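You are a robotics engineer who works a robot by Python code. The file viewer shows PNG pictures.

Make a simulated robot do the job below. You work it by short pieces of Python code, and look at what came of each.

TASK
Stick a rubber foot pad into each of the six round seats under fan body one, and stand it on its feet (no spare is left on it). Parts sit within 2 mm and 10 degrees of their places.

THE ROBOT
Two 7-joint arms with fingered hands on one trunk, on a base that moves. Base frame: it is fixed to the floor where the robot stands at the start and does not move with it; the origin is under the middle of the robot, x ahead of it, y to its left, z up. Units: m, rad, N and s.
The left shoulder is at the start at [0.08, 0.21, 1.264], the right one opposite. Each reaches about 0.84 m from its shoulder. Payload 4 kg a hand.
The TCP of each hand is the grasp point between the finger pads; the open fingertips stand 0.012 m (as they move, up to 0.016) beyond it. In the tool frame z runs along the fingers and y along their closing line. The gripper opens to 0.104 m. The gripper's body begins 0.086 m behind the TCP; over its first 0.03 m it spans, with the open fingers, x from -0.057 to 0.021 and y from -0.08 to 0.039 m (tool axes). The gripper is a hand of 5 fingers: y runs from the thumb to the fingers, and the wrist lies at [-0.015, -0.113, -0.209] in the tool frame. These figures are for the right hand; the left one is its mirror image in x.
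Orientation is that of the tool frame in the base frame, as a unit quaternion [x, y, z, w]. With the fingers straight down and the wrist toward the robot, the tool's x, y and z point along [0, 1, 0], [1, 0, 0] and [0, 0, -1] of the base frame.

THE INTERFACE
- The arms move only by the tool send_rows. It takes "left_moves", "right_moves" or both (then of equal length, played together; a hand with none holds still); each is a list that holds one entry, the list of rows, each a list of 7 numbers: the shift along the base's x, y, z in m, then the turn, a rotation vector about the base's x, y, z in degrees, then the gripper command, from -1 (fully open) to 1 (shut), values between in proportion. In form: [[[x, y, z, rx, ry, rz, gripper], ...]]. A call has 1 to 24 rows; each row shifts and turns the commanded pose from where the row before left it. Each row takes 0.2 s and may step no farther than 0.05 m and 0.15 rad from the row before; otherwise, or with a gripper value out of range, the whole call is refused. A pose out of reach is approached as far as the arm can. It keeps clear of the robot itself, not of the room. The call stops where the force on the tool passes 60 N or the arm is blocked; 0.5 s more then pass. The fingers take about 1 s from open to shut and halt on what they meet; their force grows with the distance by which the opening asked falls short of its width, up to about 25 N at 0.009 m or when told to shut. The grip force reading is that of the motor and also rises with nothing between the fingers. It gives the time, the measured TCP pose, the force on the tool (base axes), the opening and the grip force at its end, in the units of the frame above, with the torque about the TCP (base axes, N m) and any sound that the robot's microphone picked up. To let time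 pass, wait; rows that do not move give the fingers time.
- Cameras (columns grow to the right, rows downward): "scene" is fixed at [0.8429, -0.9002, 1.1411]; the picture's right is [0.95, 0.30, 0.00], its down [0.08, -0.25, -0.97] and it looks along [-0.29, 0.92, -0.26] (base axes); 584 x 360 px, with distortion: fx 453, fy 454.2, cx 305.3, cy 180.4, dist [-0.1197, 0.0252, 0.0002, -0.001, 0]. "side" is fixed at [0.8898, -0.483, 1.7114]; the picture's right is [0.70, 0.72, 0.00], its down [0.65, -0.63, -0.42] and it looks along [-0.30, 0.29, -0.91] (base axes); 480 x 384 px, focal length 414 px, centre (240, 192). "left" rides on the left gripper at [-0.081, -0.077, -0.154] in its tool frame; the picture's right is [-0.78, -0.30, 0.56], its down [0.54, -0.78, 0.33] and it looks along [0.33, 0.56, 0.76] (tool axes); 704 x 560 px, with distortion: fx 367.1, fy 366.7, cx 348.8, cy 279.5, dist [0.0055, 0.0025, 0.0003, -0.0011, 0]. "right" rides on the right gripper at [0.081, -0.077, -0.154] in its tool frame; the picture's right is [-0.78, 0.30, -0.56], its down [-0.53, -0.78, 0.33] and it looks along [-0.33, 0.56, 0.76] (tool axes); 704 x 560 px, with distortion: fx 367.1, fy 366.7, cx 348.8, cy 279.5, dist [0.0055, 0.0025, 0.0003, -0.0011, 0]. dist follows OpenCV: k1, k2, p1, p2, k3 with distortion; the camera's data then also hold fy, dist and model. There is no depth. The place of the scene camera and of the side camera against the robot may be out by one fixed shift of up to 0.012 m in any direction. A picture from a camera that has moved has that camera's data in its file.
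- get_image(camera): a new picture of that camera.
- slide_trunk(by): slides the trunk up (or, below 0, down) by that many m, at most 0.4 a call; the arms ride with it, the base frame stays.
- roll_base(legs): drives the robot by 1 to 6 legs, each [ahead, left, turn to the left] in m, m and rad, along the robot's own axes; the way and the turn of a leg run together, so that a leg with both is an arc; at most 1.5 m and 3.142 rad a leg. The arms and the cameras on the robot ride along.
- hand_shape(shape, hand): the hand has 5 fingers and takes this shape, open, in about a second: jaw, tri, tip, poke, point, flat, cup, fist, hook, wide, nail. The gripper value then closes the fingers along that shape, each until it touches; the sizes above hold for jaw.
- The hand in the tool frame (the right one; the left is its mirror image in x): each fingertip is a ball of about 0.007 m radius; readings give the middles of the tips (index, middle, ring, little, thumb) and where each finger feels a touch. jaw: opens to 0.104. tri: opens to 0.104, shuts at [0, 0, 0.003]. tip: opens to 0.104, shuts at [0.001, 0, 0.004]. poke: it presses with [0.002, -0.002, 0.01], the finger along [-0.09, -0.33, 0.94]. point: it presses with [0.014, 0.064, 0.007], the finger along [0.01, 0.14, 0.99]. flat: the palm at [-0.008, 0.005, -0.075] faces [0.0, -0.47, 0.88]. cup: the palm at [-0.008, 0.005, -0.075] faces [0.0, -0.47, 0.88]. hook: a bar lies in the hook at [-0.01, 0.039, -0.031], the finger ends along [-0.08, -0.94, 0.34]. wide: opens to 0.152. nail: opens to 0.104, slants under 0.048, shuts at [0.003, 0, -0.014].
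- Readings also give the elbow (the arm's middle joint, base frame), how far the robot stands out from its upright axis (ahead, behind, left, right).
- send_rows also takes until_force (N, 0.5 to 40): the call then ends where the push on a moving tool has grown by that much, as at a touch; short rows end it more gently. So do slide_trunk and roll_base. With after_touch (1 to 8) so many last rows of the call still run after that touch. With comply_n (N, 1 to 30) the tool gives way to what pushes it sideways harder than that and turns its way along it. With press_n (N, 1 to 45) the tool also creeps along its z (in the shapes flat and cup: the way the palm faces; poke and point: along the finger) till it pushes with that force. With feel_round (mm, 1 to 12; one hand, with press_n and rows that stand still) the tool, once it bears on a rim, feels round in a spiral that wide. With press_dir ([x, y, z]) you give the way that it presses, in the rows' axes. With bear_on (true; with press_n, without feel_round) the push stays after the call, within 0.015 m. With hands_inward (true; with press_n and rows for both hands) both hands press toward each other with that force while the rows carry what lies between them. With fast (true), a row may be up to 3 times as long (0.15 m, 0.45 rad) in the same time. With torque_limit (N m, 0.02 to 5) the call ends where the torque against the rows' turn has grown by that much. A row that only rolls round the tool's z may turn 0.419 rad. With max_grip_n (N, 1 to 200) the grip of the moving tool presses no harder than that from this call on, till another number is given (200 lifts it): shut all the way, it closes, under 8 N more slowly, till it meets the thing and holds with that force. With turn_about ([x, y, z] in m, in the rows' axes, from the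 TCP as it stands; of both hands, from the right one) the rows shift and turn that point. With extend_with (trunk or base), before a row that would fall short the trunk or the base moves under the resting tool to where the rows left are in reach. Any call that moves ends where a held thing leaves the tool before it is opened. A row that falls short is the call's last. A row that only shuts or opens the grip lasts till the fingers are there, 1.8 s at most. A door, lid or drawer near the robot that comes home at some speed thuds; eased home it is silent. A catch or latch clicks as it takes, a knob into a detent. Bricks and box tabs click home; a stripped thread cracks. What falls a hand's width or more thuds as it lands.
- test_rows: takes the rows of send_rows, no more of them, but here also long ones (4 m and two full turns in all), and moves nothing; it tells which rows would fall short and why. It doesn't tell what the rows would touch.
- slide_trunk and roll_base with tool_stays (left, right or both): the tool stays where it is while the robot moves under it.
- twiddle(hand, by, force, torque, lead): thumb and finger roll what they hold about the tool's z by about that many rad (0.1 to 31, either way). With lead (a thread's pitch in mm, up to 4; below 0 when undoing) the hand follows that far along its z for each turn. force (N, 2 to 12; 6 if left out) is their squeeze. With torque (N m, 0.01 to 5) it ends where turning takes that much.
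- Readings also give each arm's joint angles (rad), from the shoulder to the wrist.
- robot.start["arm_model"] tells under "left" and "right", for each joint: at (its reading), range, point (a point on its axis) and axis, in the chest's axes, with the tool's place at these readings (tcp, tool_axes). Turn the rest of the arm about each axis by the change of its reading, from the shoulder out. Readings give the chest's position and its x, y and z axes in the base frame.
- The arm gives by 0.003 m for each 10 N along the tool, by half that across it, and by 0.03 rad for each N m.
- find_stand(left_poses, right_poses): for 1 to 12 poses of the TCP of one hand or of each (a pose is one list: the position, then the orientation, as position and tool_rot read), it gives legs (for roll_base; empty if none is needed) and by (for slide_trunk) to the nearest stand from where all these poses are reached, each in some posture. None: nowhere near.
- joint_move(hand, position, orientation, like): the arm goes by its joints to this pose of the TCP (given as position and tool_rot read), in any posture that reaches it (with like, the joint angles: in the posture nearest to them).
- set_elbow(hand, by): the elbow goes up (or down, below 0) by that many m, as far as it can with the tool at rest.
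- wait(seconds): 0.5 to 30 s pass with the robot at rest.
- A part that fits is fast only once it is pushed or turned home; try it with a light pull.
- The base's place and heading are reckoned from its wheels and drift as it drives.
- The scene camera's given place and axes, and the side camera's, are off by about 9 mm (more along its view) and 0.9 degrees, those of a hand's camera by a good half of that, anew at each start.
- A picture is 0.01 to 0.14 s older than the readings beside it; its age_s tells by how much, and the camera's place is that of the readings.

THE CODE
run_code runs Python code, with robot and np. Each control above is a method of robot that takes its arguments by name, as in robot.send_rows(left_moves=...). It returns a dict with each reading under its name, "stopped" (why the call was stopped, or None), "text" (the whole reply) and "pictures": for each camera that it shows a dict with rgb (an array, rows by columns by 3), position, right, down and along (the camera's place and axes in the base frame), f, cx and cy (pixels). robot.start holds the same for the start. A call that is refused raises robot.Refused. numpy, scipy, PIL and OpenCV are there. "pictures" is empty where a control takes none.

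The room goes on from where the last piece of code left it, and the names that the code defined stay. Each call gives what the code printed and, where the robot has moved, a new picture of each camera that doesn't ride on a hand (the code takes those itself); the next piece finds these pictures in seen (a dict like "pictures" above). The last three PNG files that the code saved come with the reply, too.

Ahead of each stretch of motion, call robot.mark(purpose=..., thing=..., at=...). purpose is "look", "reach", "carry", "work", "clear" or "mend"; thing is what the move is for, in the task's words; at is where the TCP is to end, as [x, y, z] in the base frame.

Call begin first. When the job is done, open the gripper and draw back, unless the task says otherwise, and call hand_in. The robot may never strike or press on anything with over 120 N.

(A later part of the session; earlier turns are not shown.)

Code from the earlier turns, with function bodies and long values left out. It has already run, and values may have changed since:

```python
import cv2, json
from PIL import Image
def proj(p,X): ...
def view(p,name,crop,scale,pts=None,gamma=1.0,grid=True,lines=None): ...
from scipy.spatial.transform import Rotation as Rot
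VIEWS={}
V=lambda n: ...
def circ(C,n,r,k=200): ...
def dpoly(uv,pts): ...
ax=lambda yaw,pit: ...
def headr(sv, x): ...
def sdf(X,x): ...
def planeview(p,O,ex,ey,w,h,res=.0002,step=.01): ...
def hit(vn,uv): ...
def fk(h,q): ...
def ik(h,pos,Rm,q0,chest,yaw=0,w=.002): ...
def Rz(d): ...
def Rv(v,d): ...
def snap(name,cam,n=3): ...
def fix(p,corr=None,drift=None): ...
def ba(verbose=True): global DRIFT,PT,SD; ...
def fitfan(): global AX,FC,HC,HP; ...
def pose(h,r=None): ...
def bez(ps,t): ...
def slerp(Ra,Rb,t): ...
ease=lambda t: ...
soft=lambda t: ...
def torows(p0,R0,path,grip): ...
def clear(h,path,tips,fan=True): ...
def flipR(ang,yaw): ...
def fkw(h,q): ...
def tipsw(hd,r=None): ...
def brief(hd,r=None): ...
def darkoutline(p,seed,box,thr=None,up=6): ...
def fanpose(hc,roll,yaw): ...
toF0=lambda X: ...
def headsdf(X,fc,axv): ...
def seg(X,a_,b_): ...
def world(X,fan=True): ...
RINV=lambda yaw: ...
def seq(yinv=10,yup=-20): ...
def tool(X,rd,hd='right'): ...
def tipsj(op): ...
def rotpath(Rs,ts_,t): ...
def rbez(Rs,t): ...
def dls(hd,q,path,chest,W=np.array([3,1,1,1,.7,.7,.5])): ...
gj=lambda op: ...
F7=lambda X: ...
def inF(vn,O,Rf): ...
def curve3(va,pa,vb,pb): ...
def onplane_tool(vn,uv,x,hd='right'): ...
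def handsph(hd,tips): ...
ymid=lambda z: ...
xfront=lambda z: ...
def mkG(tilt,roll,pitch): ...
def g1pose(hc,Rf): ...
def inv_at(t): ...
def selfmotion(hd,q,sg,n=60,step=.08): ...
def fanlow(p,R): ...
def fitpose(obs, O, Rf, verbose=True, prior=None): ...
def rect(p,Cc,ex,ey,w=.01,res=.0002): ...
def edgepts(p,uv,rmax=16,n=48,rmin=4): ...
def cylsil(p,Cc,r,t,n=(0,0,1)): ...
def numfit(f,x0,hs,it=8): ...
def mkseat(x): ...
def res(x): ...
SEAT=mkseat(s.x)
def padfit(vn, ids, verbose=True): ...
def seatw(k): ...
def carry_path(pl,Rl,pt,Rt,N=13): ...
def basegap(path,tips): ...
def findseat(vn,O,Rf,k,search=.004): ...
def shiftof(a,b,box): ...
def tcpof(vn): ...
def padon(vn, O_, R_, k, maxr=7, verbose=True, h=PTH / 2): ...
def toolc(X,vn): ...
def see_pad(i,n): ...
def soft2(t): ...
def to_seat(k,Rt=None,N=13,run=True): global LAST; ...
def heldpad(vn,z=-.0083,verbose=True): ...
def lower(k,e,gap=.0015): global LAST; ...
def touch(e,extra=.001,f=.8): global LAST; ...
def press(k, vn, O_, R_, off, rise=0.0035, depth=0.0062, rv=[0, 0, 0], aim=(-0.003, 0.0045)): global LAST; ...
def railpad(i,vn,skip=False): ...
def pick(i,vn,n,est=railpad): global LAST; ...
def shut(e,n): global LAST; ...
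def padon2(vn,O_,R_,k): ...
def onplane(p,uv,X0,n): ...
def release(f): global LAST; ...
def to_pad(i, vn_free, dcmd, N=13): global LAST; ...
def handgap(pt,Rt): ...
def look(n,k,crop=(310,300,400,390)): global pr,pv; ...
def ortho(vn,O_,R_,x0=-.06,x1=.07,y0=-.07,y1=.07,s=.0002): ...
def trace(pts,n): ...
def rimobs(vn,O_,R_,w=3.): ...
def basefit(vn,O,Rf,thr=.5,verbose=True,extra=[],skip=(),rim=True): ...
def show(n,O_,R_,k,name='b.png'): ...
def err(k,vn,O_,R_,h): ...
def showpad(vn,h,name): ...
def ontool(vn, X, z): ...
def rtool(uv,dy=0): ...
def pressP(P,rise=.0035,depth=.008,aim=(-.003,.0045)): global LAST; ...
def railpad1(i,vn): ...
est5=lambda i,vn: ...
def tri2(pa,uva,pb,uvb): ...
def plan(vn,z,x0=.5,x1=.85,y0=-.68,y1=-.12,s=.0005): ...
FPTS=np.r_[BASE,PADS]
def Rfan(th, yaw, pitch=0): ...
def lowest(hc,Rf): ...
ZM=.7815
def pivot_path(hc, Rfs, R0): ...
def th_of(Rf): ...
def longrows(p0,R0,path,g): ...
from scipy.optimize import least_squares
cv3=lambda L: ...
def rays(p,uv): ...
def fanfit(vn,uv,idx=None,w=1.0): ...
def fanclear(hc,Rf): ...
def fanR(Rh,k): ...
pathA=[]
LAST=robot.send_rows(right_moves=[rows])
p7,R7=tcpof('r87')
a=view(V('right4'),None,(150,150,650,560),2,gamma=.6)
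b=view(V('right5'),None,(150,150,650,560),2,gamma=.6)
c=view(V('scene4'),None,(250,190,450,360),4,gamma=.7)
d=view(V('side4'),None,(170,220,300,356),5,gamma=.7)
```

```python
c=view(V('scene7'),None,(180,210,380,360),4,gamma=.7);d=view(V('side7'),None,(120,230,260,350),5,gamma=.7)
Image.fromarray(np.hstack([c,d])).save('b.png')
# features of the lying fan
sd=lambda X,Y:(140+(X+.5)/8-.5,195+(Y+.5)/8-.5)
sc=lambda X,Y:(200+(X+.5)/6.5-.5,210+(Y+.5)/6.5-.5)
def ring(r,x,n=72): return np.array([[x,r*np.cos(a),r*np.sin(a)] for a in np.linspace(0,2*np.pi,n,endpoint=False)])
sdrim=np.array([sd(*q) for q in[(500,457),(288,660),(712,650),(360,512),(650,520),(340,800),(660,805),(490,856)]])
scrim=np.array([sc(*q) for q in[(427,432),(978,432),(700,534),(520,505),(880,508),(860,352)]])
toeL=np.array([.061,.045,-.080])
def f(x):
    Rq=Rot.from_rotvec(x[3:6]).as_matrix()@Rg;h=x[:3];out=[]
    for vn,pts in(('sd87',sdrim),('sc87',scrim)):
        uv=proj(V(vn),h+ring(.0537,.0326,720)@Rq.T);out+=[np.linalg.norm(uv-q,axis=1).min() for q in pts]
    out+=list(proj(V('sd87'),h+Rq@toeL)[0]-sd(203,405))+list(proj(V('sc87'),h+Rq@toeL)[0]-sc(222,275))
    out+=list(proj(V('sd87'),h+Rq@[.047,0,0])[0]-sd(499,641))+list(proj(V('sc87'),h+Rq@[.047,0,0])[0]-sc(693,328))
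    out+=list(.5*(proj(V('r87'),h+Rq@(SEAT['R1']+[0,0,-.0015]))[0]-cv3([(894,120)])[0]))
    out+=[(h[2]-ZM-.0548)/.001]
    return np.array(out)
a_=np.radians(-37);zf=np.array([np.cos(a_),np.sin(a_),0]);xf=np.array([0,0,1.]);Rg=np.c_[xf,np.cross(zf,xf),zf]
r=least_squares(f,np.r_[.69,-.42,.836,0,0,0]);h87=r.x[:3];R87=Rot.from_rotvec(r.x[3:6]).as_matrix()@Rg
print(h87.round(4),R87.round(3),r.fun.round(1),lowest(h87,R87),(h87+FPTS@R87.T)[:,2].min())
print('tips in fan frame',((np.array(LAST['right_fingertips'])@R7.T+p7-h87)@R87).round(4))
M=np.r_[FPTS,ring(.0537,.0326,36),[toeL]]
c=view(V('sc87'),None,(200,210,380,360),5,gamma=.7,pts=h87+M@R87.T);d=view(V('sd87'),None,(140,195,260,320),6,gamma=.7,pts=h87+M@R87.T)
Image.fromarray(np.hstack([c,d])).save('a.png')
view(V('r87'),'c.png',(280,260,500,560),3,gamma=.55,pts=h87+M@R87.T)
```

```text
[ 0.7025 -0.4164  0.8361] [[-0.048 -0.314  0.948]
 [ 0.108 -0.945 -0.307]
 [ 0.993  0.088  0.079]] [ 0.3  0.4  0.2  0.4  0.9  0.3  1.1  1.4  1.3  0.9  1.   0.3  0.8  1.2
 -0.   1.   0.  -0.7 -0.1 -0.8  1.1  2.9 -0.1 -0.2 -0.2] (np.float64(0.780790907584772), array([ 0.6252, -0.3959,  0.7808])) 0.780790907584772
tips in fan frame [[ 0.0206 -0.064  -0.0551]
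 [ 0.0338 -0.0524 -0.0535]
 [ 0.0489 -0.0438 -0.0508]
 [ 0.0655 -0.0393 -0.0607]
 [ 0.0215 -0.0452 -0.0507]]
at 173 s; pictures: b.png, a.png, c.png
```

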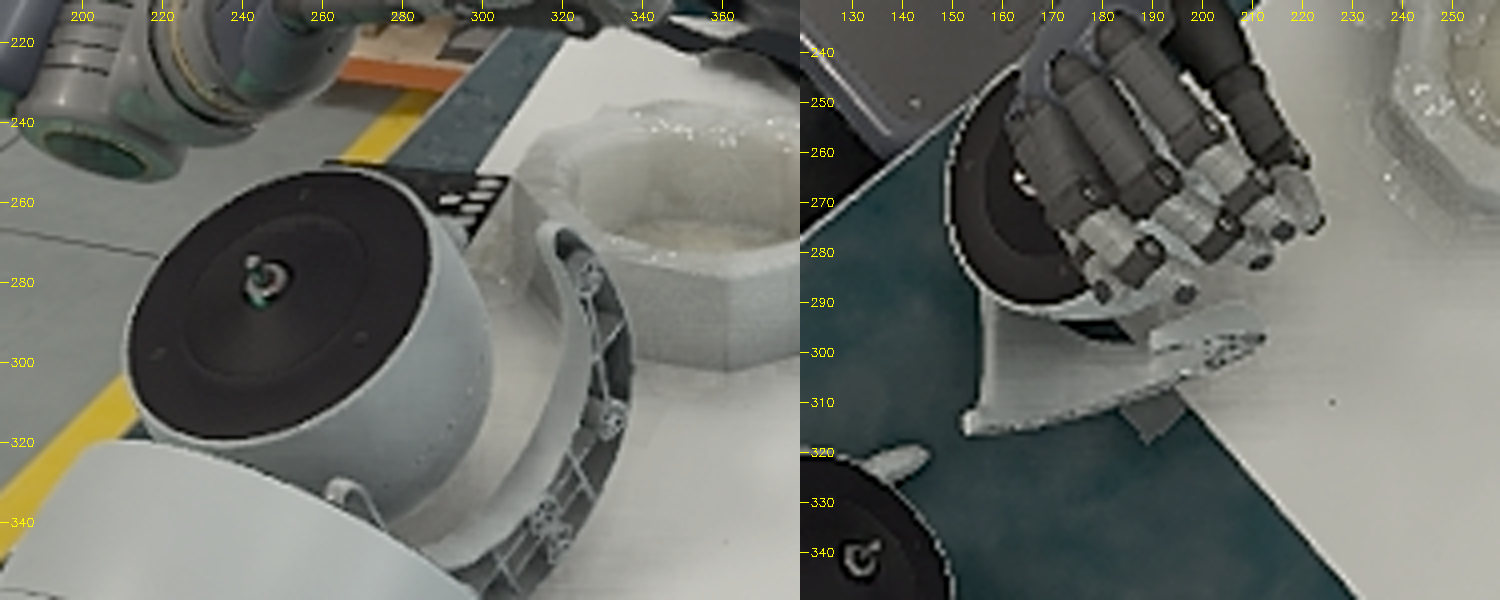

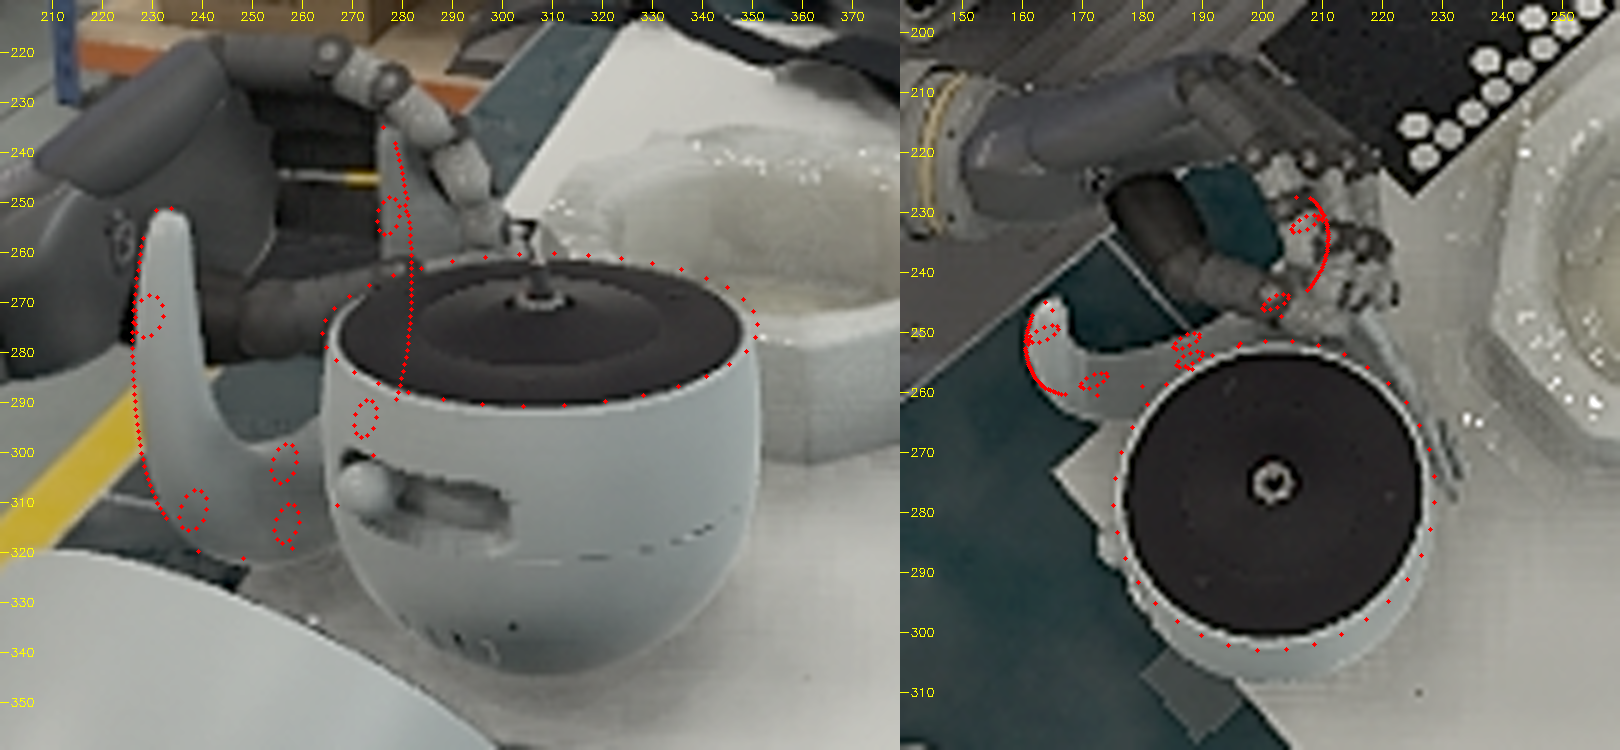

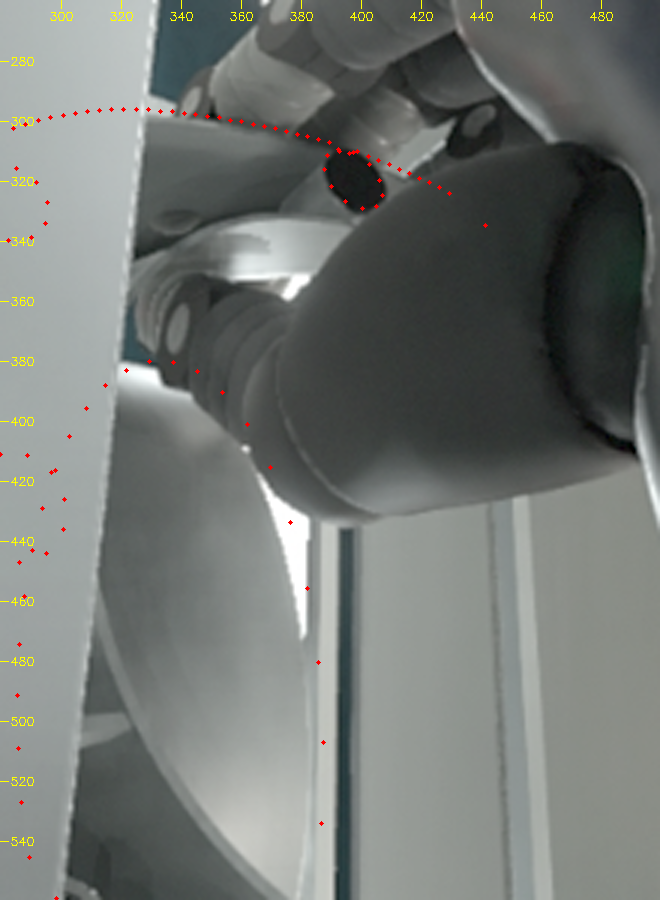

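```python
def fanspheres():
    S_=[]
    cl=np.array([(.057,.046,-.080,.005),(.033,.049,-.078,.0075),(.012,.048,-.077,.009),(-.008,.041,-.076,.011),(-.024,.026,-.074,.013),(-.031,0,-.073,.016)])
    for m in(1,-1):
        for a,b in zip(cl[:-1],cl[1:]):
            for u in np.linspace(0,1,5):S_.append((a+(b-a)*u)*[1,m,1,1])
    for z in np.linspace(-.068,.01,14):
        w=np.interp(z,[-.068,-.05,-.03,.01],[.028,.019,.014,.009]);y=np.interp(z,[-.068,-.04,.01],[-.05,-.055,-.06])
        for x in np.linspace(-w,w,7):S_.append((x,y,z,.004))
    S_.append((0,-.062,0,.009));S_.append((.012,.055,-.02,.007))
    for x in(.036,.041,.046):S_.append((x,0,0,.002))
    return np.array(S_,float)
FS=fanspheres()
def jawtips(op):
    u=op/.104;o=np.array([[.006,.059,.003],[-.011,.059,.004],[-.028,.06,0],[-.043,.057,-.019],[0,-.06,.002]]);s=np.array([[.006,.007,.004],[-.011,.007,.004],[-.027,.008,0],[-.042,.01,-.012],[0,-.008,.003]])
    return s+(o-s)*u
def handfan(p,R,tips,h,Rf):
    S_=handsph('right',tips);X=S_[:,:3]@R.T+p
    dh=headsdf(X,h+.0326*Rf[:,0],Rf[:,0])-S_[:,3]
    D=np.linalg.norm(X[:,None]-(h+FS[:,:3]@Rf.T)[None],axis=2)-S_[:,3:]-FS[:,3]
    i,j=np.unravel_index(D.argmin(),D.shape)
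    return (round(float(dh.min()),4),int(dh.argmin())),(round(float(D.min()),4),int(i),FS[j,:3].round(3).tolist())
def rolled(a):
    ax=R87[:,2].copy();Rq=Rot.from_rotvec(-np.radians(a)*ax).as_matrix()
    return h87+np.radians(a)*.0548*np.cross(-ax,[0,0,1.]),Rq@R87
print(rolled(22)[0].round(3),rolled(22)[1].round(2),fanclear(*rolled(22)),fanclear(*rolled(35)))
pc,Rc=pathA[-1]
def graspR(Rf,beta):
    y=Rf[:,2];z=-Rf[:,0];R=np.c_[np.cross(y,z),y,z]
    return R@Rot.from_euler('x',beta,degrees=True).as_matrix()
Rpre=graspR(rolled(12)[1],0);print(Rpre.round(2),np.degrees(Rot.from_matrix(Rpre@Rc.T).magnitude()))
p1=pc+[-.007,.014,.005]
pW=np.array([0.635,-0.375,0.985])
pathR=[(pc+(p1-pc)*u,Rc) for u in(.2,.6,1)];ops=[.016,.036,.05]
N=19
for t in np.linspace(0,1,N+1)[1:]:
    u=soft(t)
    pathR.append((bez([p1,p1+[-.085,.008,.012],p1+[-.10,0,.11],pW],u),slerp(Rc,Rpre,.72*ease(max(0,(t-.15)/.85)))));ops.append(min(.104,.05+max(0,t-.3)*.09))
for i,((p,R),op) in enumerate(zip(pathR,ops)):
    print(i,p.round(3),handfan(p,R,jawtips(op),h87,R87),handfan(p,R,jawtips(op),*rolled(22)))
print(clear('right',pathR,jawtips(.05),False))
rowsR=torows(pc,Rc,pathR,[gj(o) for o in ops]);print(robot.test_rows(right_moves=[rowsR])['text'])
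```

```text
[ 0.709 -0.396  0.836] [[ 0.07 -0.31  0.95]
 [ 0.45 -0.84 -0.31]
 [ 0.89  0.45  0.08]] {'nest': 0.0223, 'fan2': 0.1177, 'fan2feet': 0.1133} {'nest': 0.0061, 'fan2': 0.1294, 'fan2feet': 0.1252}
[[ 0.32  0.95 -0.02]
 [ 0.9  -0.31 -0.3 ]
 [-0.29  0.08 -0.95]] 112.5954941047155
0 [ 0.664 -0.349  0.85 ] ((-0.0003, 35), (-0.001, 18, [0.057, -0.046, -0.08])) ((-0.0117, 35), (0.0004, 5, [0.039, -0.048, -0.078]))
1 [ 0.661 -0.343  0.852] ((-0.0015, 35), (0.009, 35, [0.015, -0.052, -0.056])) ((-0.0106, 35), (-0.0091, 5, [0.051, -0.047, -0.08]))
2 [ 0.658 -0.338  0.854] ((-0.0005, 35), (0.0106, 35, [0.015, -0.052, -0.056])) ((-0.0083, 35), (-0.0059, 5, [0.057, -0.046, -0.08]))
3 [ 0.65  -0.337  0.856] ((0.0051, 35), (0.0093, 35, [0.007, -0.046, -0.077])) ((-0.0011, 35), (-0.0078, 6, [0.057, -0.046, -0.08]))
4 [ 0.642 -0.336  0.858] ((0.012, 35), (0.0076, 35, [0.017, -0.048, -0.077])) ((0.0073, 35), (-0.0047, 6, [0.057, -0.046, -0.08]))
5 [ 0.632 -0.336  0.861] ((0.0197, 35), (0.0095, 35, [0.022, -0.048, -0.078])) ((0.0166, 35), (0.005, 6, [0.057, -0.046, -0.08]))
6 [ 0.622 -0.335  0.866] ((0.0283, 35), (0.015, 35, [0.028, -0.049, -0.078])) ((0.0266, 35), (0.0153, 6, [0.057, -0.046, -0.08]))
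7 [ 0.613 -0.335  0.873] ((0.0374, 35), (0.0227, 35, [0.039, -0.048, -0.078])) ((0.0372, 35), (0.0227, 35, [0.028, 0.049, -0.078]))
8 [ 0.604 -0.335  0.88 ] ((0.0471, 35), (0.0314, 35, [0.045, -0.048, -0.079])) ((0.0479, 35), (0.0242, 35, [0.039, 0.048, -0.078]))
9 [ 0.597 -0.335  0.89 ] ((0.0568, 35), (0.0412, 35, [0.051, -0.047, -0.08])) ((0.0586, 35), (0.0272, 35, [0.039, 0.048, -0.078]))
10 [ 0.591 -0.337  0.9  ] ((0.0668, 35), (0.0469, 6, [0.057, -0.046, -0.08])) ((0.0692, 35), (0.0324, 35, [0.045, 0.048, -0.079]))
11 [ 0.587 -0.338  0.911] ((0.0765, 35), (0.0528, 6, [0.057, -0.046, -0.08])) ((0.0793, 35), (0.0387, 35, [0.051, 0.047, -0.08]))
12 [ 0.585 -0.34   0.922] ((0.0857, 35), (0.0586, 35, [0.057, 0.046, -0.08])) ((0.0886, 35), (0.0451, 35, [0.057, 0.046, -0.08]))
13 [ 0.585 -0.343  0.933] ((0.094, 35), (0.0631, 35, [0.057, 0.046, -0.08])) ((0.0968, 35), (0.051, 35, [0.057, 0.046, -0.08]))
14 [ 0.588 -0.347  0.944] ((0.1012, 35), (0.0677, 35, [0.057, 0.046, -0.08])) ((0.1036, 35), (0.0561, 35, [0.057, 0.046, -0.08]))
15 [ 0.592 -0.35   0.954] ((0.1069, 35), (0.0719, 35, [0.057, 0.046, -0.08])) ((0.1089, 35), (0.0603, 35, [0.057, 0.046, -0.08]))
16 [ 0.598 -0.355  0.962] ((0.1112, 35), (0.0753, 35, [0.057, 0.046, -0.08])) ((0.1126, 35), (0.0632, 35, [0.057, 0.046, -0.08]))
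17 [ 0.605 -0.359  0.97 ] ((0.114, 35), (0.0778, 35, [0.057, 0.046, -0.08])) ((0.1147, 35), (0.065, 35, [0.057, 0.046, -0.08]))
18 [ 0.612 -0.363  0.975] ((0.1154, 35), (0.0792, 35, [0.057, 0.046, -0.08])) ((0.1154, 35), (0.0656, 35, [0.057, 0.046, -0.08]))
19 [ 0.621 -0.368  0.98 ] ((0.1156, 35), (0.0795, 35, [0.057, 0.046, -0.08])) ((0.1149, 35), (0.0654, 35, [0.057, 0.046, -0.08]))
20 [ 0.628 -0.372  0.983] ((0.1141, 35), (0.0786, 35, [0.057, 0.046, -0.08])) ((0.1126, 35), (0.0636, 35, [0.057, 0.046, -0.08]))
21 [ 0.635 -0.375  0.985] ((0.1118, 35), (0.0769, 35, [0.057, 0.046, -0.08])) ((0.1096, 35), (0.0615, 35, [0.057, 0.046, -0.08]))
{'bench': (0.0203, 0, 50), 'nest': (0.0299, 0, 6), 'sheet': (0.0541, 1, 36), 'fan2': (0.1756, 0, 33), 'fan2feet': (0.1638, 0, 33)}
every row is in reach
right fingertips at the last pose, as now bent (base frame): [[0.647, -0.369, 0.981], [0.639, -0.383, 0.99], [0.635, -0.397, 0.999], [0.634, -0.404, 1.017], [0.629, -0.377, 0.981]]
at 173 s; pictures: scene, side
```

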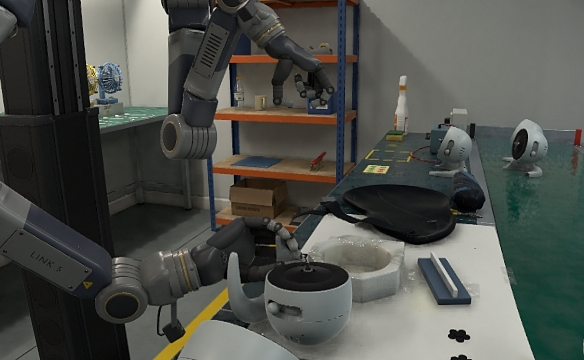

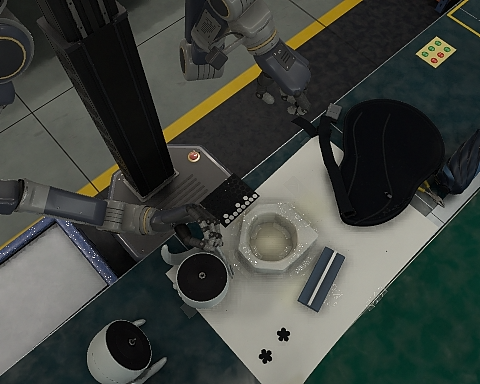

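```python
p1=pc+[-.010,.017,.005]
pathR=[(pc+(p1-pc)*u,Rc) for u in(.2,.6,1)];ops=[.016,.036,.05]
for t in np.linspace(0,1,N+1)[1:]:
    u=soft(t)
    pathR.append((bez([p1,p1+[-.085,.008,.012],p1+[-.095,0,.11],pW],u),slerp(Rc,Rpre,.72*ease(max(0,(t-.15)/.85)))));ops.append(min(.104,.05+max(0,t-.3)*.09))
rowsR=torows(pc,Rc,pathR,[gj(o) for o in ops])
robot.mark(purpose='mend',thing='fan body one',at=[float(v) for v in pW])
LAST=robot.send_rows(right_moves=[rowsR]);brief('right')
snap('sc88','scene');snap('sd88','side');snap('r88','right')
view(V('sc88'),'a.png',(200,210,380,360),6.5,gamma=.6)
view(V('sd88'),'b.png',(140,195,260,325),8,gamma=.6)
view(V('r88'),'c.png',(0,0,704,560),1.6,gamma=.6)
```

```text
t 178.0 stop None {'position': [0.6338, -0.3744, 0.9837], 'tool_rot': [0.657, 0.68, -0.048, 0.323], 'wrist_force': [-0.5, 0.4, 0.7], 'ft_torque': [-0.03, -0.04, -0.02], 'opening': 0.1005, 'grip_force': 0.3, 'fingertips': [[0.0064, 0.0577, 0.0038], [-0.0115, 0.0589, 0.0036], [-0.0285, 0.0602, 0.0002], [-0.0416, 0.0542, -0.0179], [0.0004, -0.0597, 0.0015]], 'joint angles': [-0.464, -0.201, -0.382, 2.185, 2.056, 1.398, -2.724], "joints allow a turn about the tool's z of": [0.873, -0.175]} {}
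at 178 s; pictures: scene, side, a.png, b.png, c.png
```

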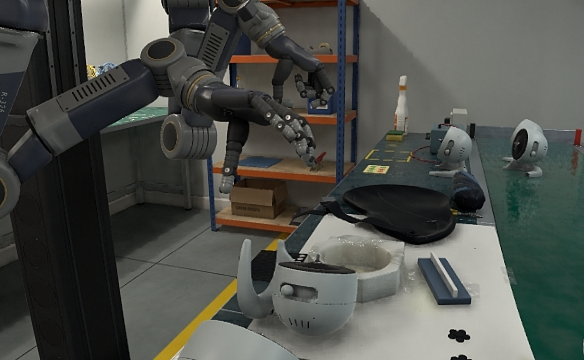

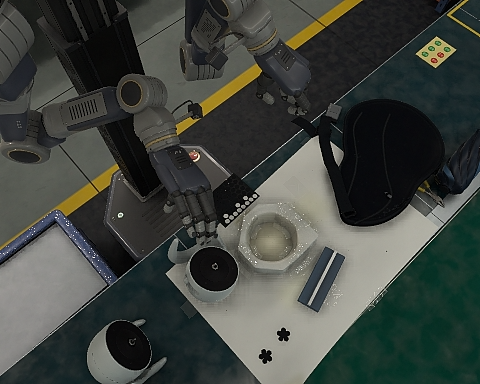

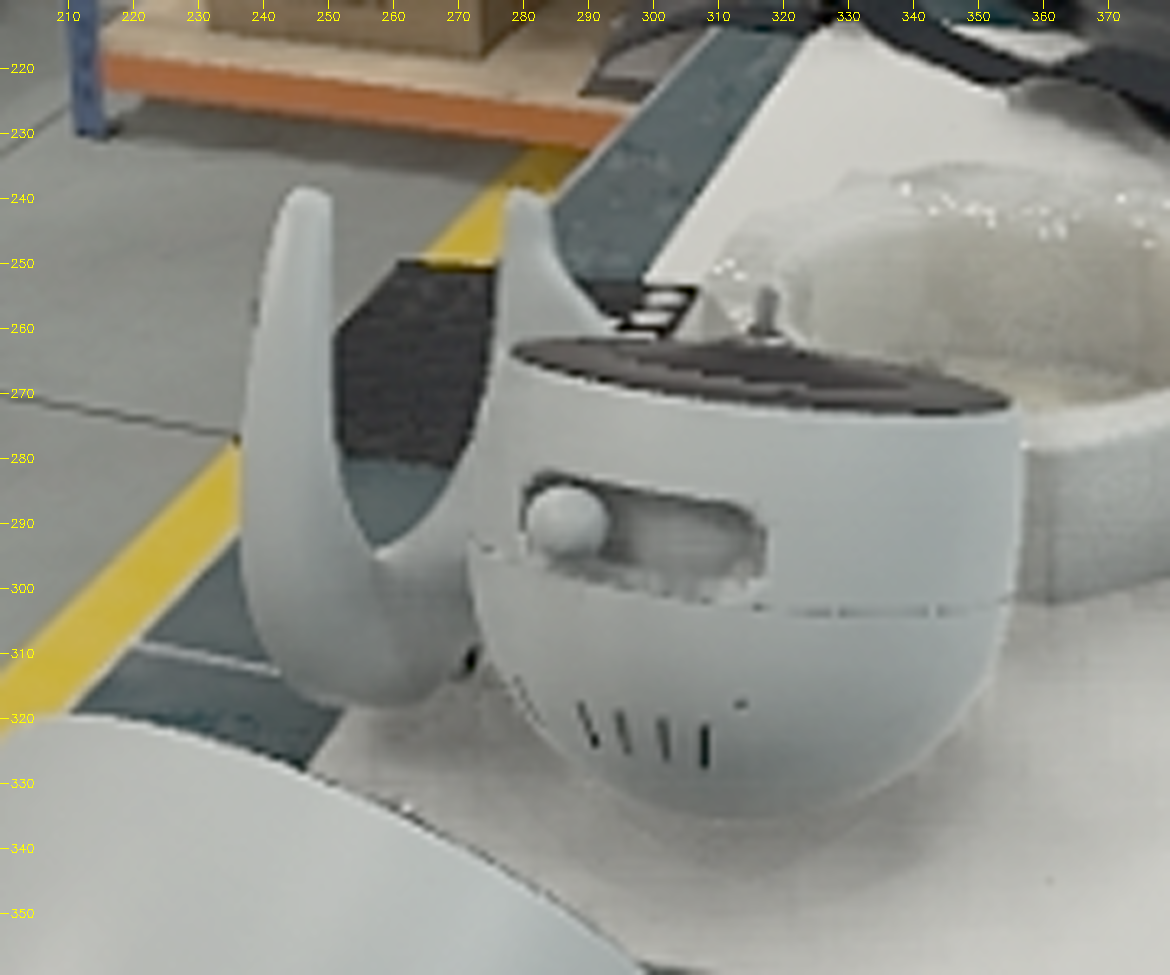

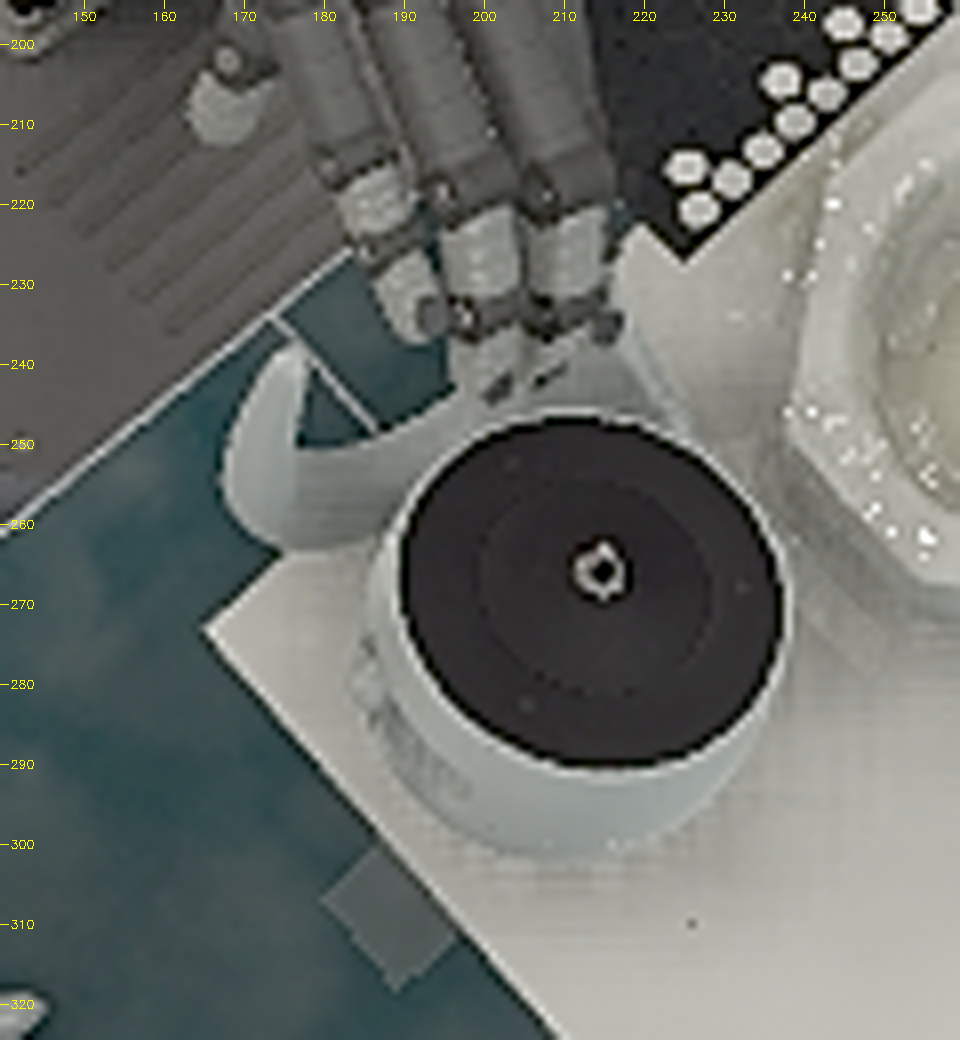

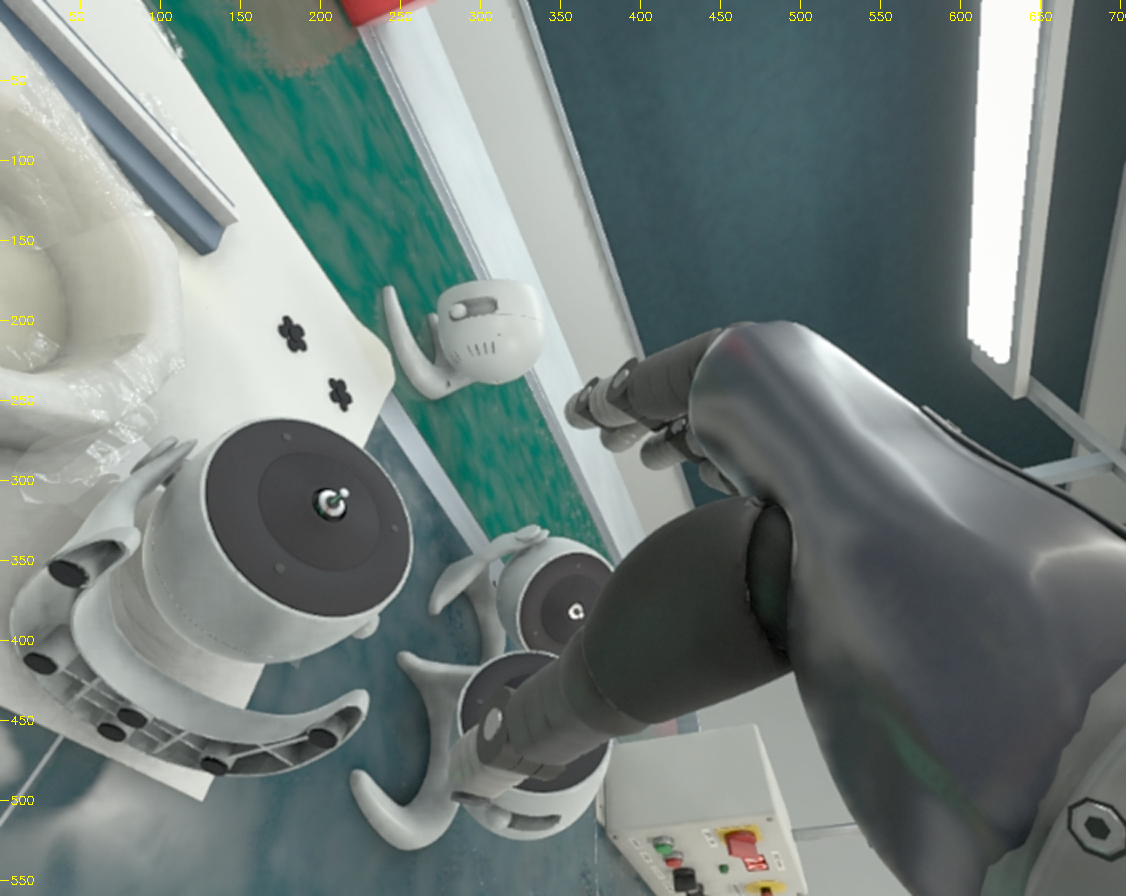

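```python
snap('sc88b','scene');snap('sd88b','side');snap('r88b','right')
print(robot.get_image(camera='scene')['text'][:200])
a=view(V('r88b'),None,(0,250,280,500),4,gamma=.6)
Image.fromarray(a).save('a.png')
d=np.abs(V('r88b')['rgb'].astype(int)-V('r88')['rgb'].astype(int)).max(2)
Image.fromarray(np.clip(d*4,0,255).astype(np.uint8)).save('b.png')
print(robot.start['arm_model']['right'])
```

```text
taken
{'at': [0.11484, 0.13369, 0.34994, 2.46877, 0.25604, -1.99352, -0.29636], 'range': [[-1.8675, 1.8675], [-1.15192, 2.16421], [-2.56563, 2.56563], [0.03491, 2.56563], [-2.86234, 2.86234], [-2.00713, 2.00713], [-3.00197, 3.00197]], 'point': [[0.0775, -0.2094, 0.0703], [0.0776, -0.2094, 0.0003], [0.0897, -0.2108, -0.0888], [0.1002, -0.2052, -0.2994], [0.1276, -0.2236, -0.2071], [0.2187, -0.2779, -0.0329], [0.261, -0.278, -0.0887]], 'axis': [[0.0019, -0.0005, -1.0], [-0.1145, -0.9934, 0.0003], [0.1342, -0.0157, -0.9908], [-0.445, -0.8943, -0.0461], [0.4469, -0.2664, 0.854], [-0.234, -0.9562, -0.1758], [0.6042, -0.0014, -0.7969]], 'slides': [False, False, False, False, False, False, False], 'tcp': [0.3328, -0.2632, -0.2418], 'tool_axes': [[0.0014, 1.0, -0.0006], [1.0, -0.0014, 0.0029], [0.0029, -0.0006, -1.0]]}
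at 178 s; pictures: a.png, b.png
```

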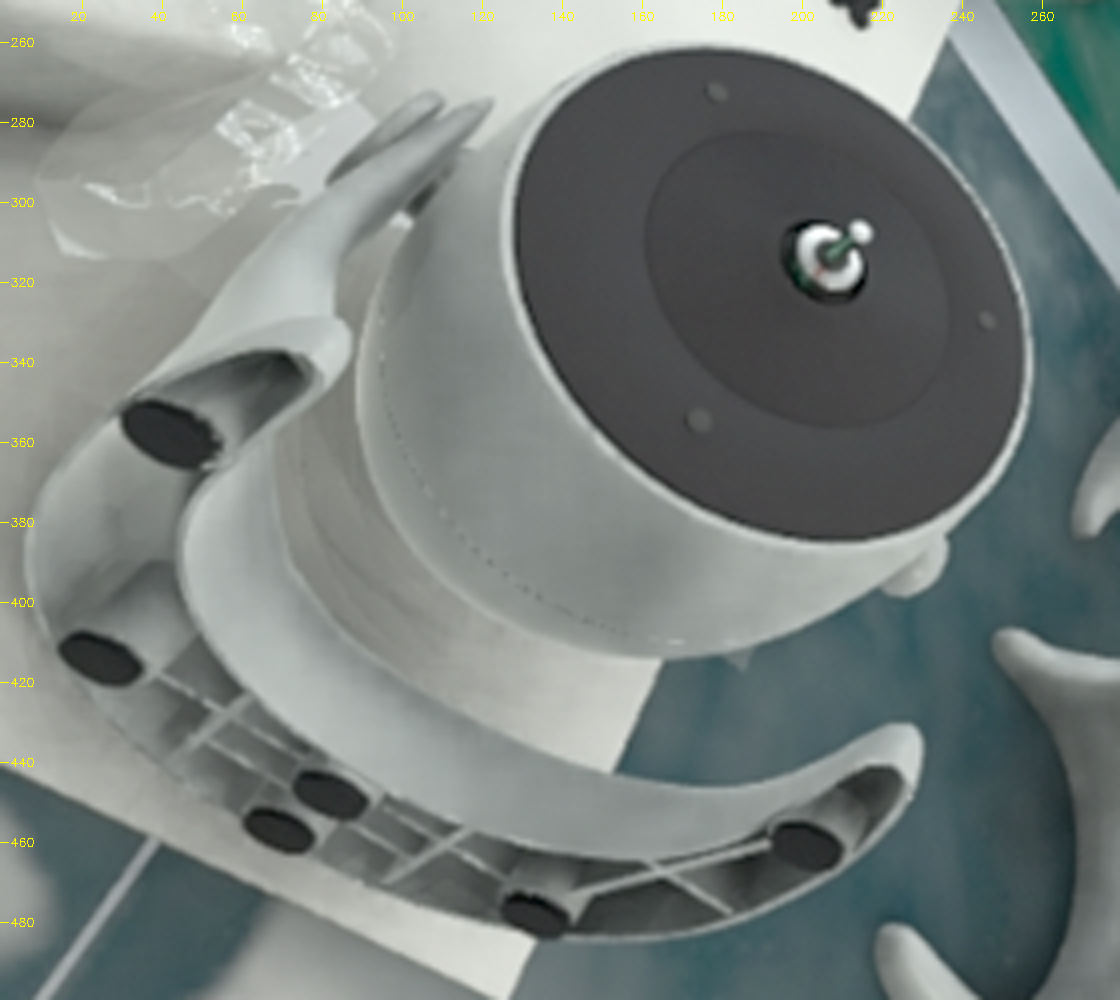

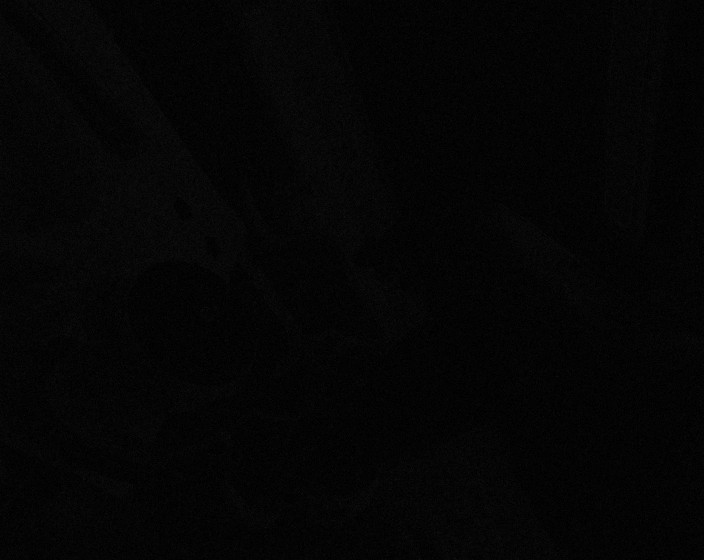

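```python
cr=lambda X,Y:(0+(X+.5)/4-.5,250+(Y+.5)/4-.5)
pads=np.array([cr(*q) for q in[(171,433),(101,659),(331,793),(279,830),(536,915),(807,845)]])
PADS3=np.array([SEAT[k]+[0,0,-.0015] for k in('R1','R2','M1','M2','L2','L1')])
rrim=np.array([cr(*q) for q in[(502,230),(545,103),(700,42),(880,92),(1000,228),(1033,350),(990,482),(850,546),(700,510),(566,398)]])
sdrim=np.array([sd(*q) for q in[(570,408),(392,570),(790,615),(620,777),(460,715),(720,462),(450,452)]])
scrim=np.array([sc(*q) for q in[(500,352),(1022,407),(770,402),(930,418)]])
def model(x):
    Rq=Rot.from_rotvec(x[3:6]).as_matrix()@rolled(18)[1];h=x[:3];Rh_=Rq@Rot.from_euler('y',-x[6]).as_matrix();return h,Rq,Rh_
def f(x):
    h,Rq,Rh_=model(x);out=list((proj(V('r88b'),h+PADS3@Rq.T)-pads).ravel())
    for vn,pts,w in(('r88b',rrim,1),('sd88',sdrim,1),('sc88',scrim,1)):
        uv=proj(V(vn),h+ring(x[7],x[8],1440)@Rh_.T);out+=[w*np.linalg.norm(uv-q,axis=1).min() for q in pts]
    tp=h+Rh_@[x[9],0,0]
    out+=list(proj(V('r88b'),tp)[0]-cr(861,232))+list(proj(V('sd88'),tp)[0]-sd(604,570))+list(proj(V('sc88'),tp)[0]-sc(769,290))
    out+=list(.5*(proj(V('sc88'),h+Rq@toeL)[0]-sc(308,190)))+list(.5*(proj(V('sc88'),h+Rq@(toeL*[1,-1,1]))[0]-sc(527,192)))
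    out+=[(h[2]-ZM-.0548)/.001]
    return np.array(out)
r=least_squares(f,np.r_[.709,-.398,.836,0,0,0,.04,.0535,.0326,.05]);h88,R88,RH88=model(r.x)
print(r.x.round(4),np.degrees(r.x[6]),R88.round(3),r.fun.round(1),(h88+FPTS@R88.T)[:,2].min(),fanclear(h88,R88))
M=np.r_[h88+FPTS@R88.T,h88+ring(r.x[7],r.x[8],36)@RH88.T,h88+ring(.0547,0,36)@RH88.T]
c=view(V('sc88'),None,(200,210,380,360),5,gamma=.7,pts=M);d=view(V('sd88'),None,(140,195,260,320),6,gamma=.7,pts=M)
Image.fromarray(np.hstack([c,d])).save('a.png')
view(V('r88b'),'b.png',(0,250,280,500),4,gamma=.6,pts=M)
```

```text
[ 0.7041 -0.395   0.8358  0.0394  0.008   0.1482  0.0035  0.0518  0.0304
  0.0472] 0.19892977529237862 [[ 0.003 -0.178  0.984]
 [ 0.363 -0.917 -0.167]
 [ 0.932  0.357  0.062]] [ 0.1 -0.1  0.9  0.1 -0.6  0.1  0.1 -0.1  0.3  0.1 -0.4  0.5  0.4  0.1
  1.4  0.8  0.   0.3  0.1  0.2  0.2  0.1  0.4  0.   0.1  0.1  0.4  0.6
  0.1  0.2  0.8  0.6  0.2 -0.5 -0.5  0.6 -1.7 -0.5  0.5  0.4 -0.9  0.1
 -0.6 -0.5] 0.7823969979078013 {'nest': 0.0234, 'fan2': 0.1188, 'fan2feet': 0.1133}
at 178 s; pictures: a.png, b.png
```

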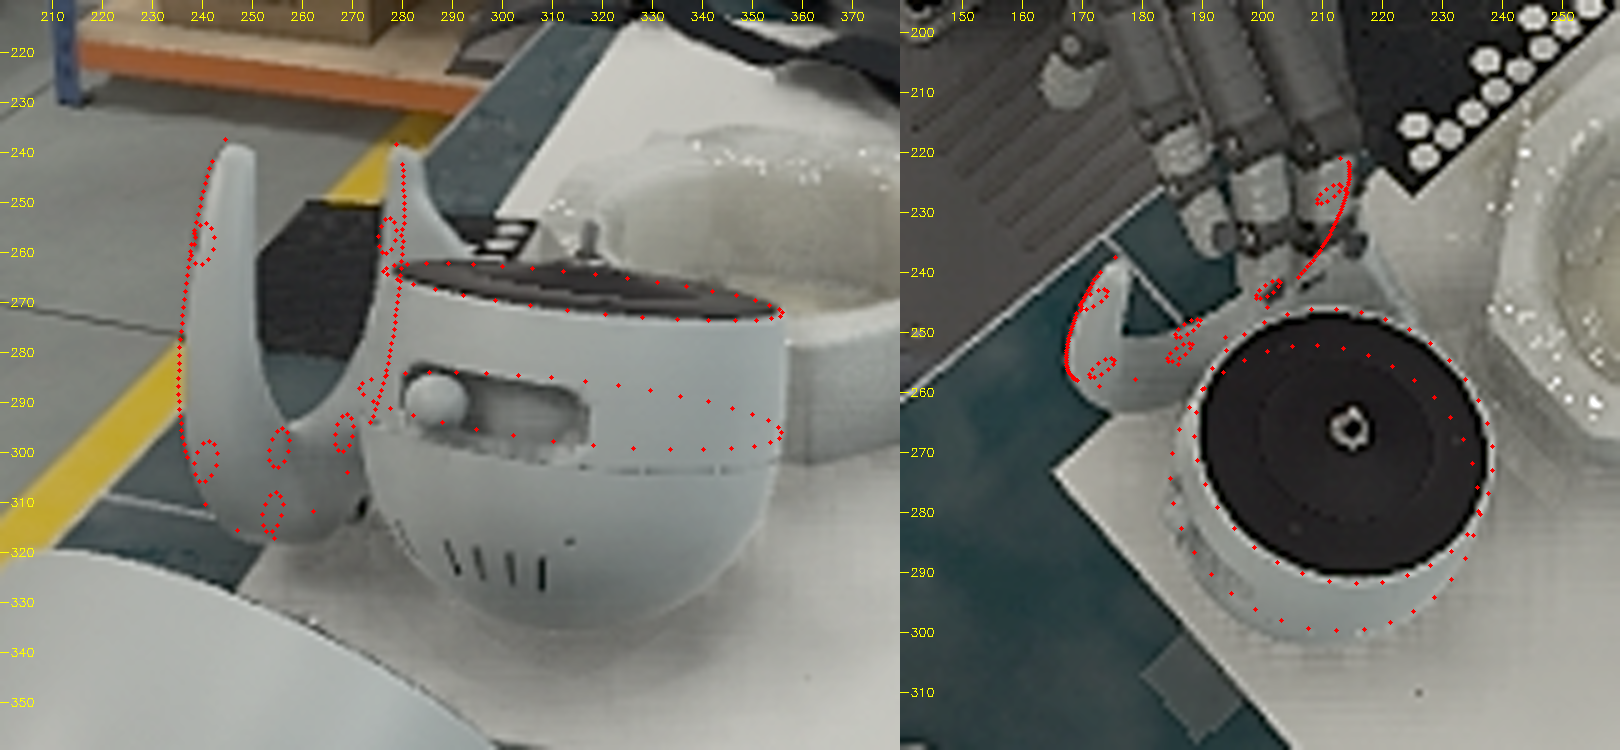

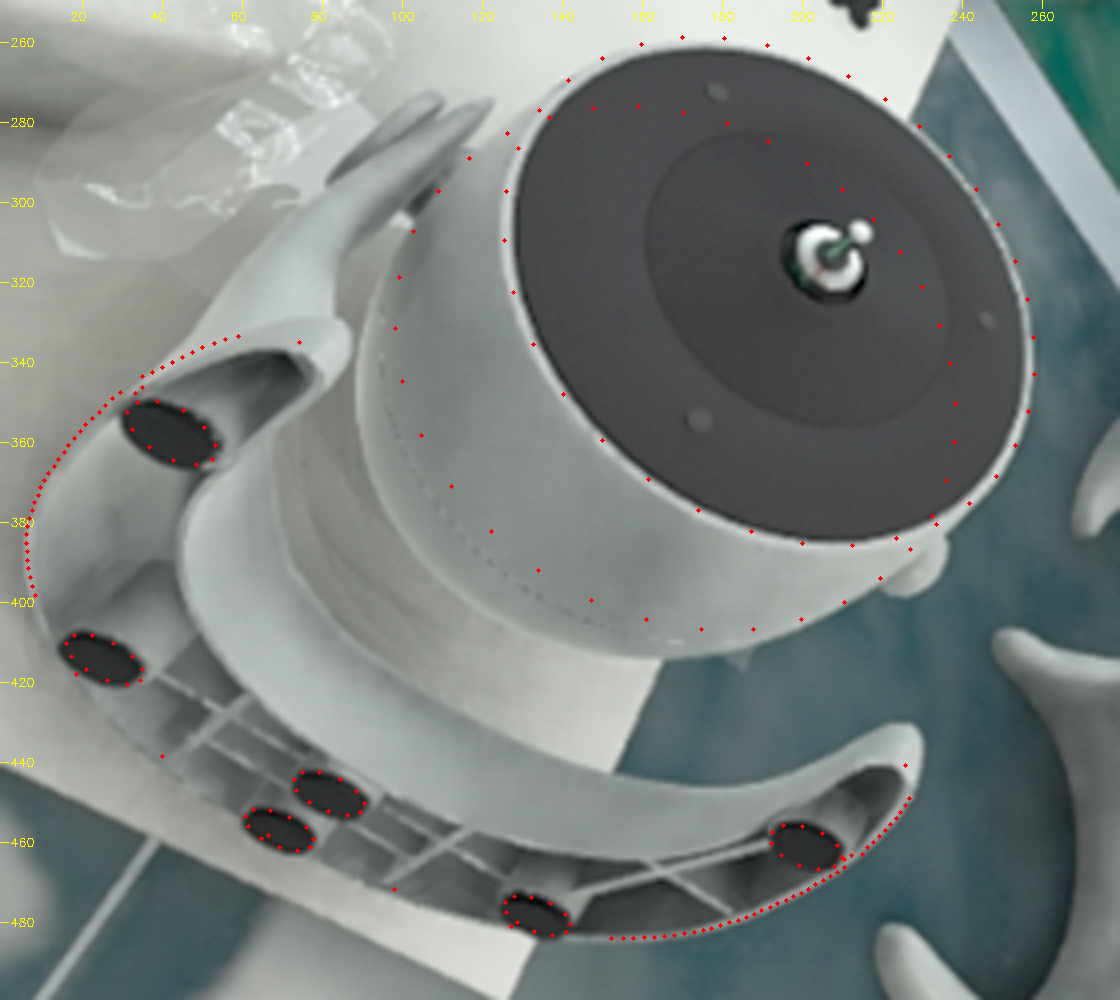

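```python
p4,R4=tcpof('right4')
def ontool(vn,uv,x0):
    o,d=rays(V(vn),uv);o=R4.T@(o-p4);d=d@R4
    return np.array([o+dd*(x0-o[0])/dd[0] for dd in d])
# rectified picture of the hand in its own y-z plane
def toolplane(vn,x0,s=.0002):
    ys=np.arange(-.09,.09,s);zs=np.arange(-.12,.04,s);Y,Z=np.meshgrid(ys,zs)
    X=np.c_[np.full(Y.size,x0),Y.ravel(),Z.ravel()]@R4.T+p4
    uv=proj(V(vn),X).astype(np.float32)
    im=cv2.remap(V(vn)['rgb'],uv[:,0].reshape(Y.shape),uv[:,1].reshape(Y.shape),cv2.INTER_CUBIC);im=(255*(im/255.)**.6).astype(np.uint8)
    for y in np.arange(-.08,.081,.02):c=int((y+.09)/s);cv2.line(im,(c,0),(c,im.shape[0]),(255,255,0),1);cv2.putText(im,'%.2f'%y,(c+2,12),0,.45,(255,0,0),1)
    for z in np.arange(-.1,.031,.02):c=int((z+.12)/s);cv2.line(im,(0,c),(im.shape[1],c),(255,255,0),1);cv2.putText(im,'%.2f'%z,(2,c-3),0,.45,(255,0,0),1)
    for t in VIEWS['right4']['rd']['right_fingertips']:cv2.circle(im,(int((t[1]+.09)/s),int((t[2]+.12)/s)),4,(255,0,0),-1)
    return im
Image.fromarray(toolplane('side4',.004)).save('a.png');Image.fromarray(toolplane('right4',.004)).save('b.png')
```

```text
at 178 s; pictures: a.png, b.png
```

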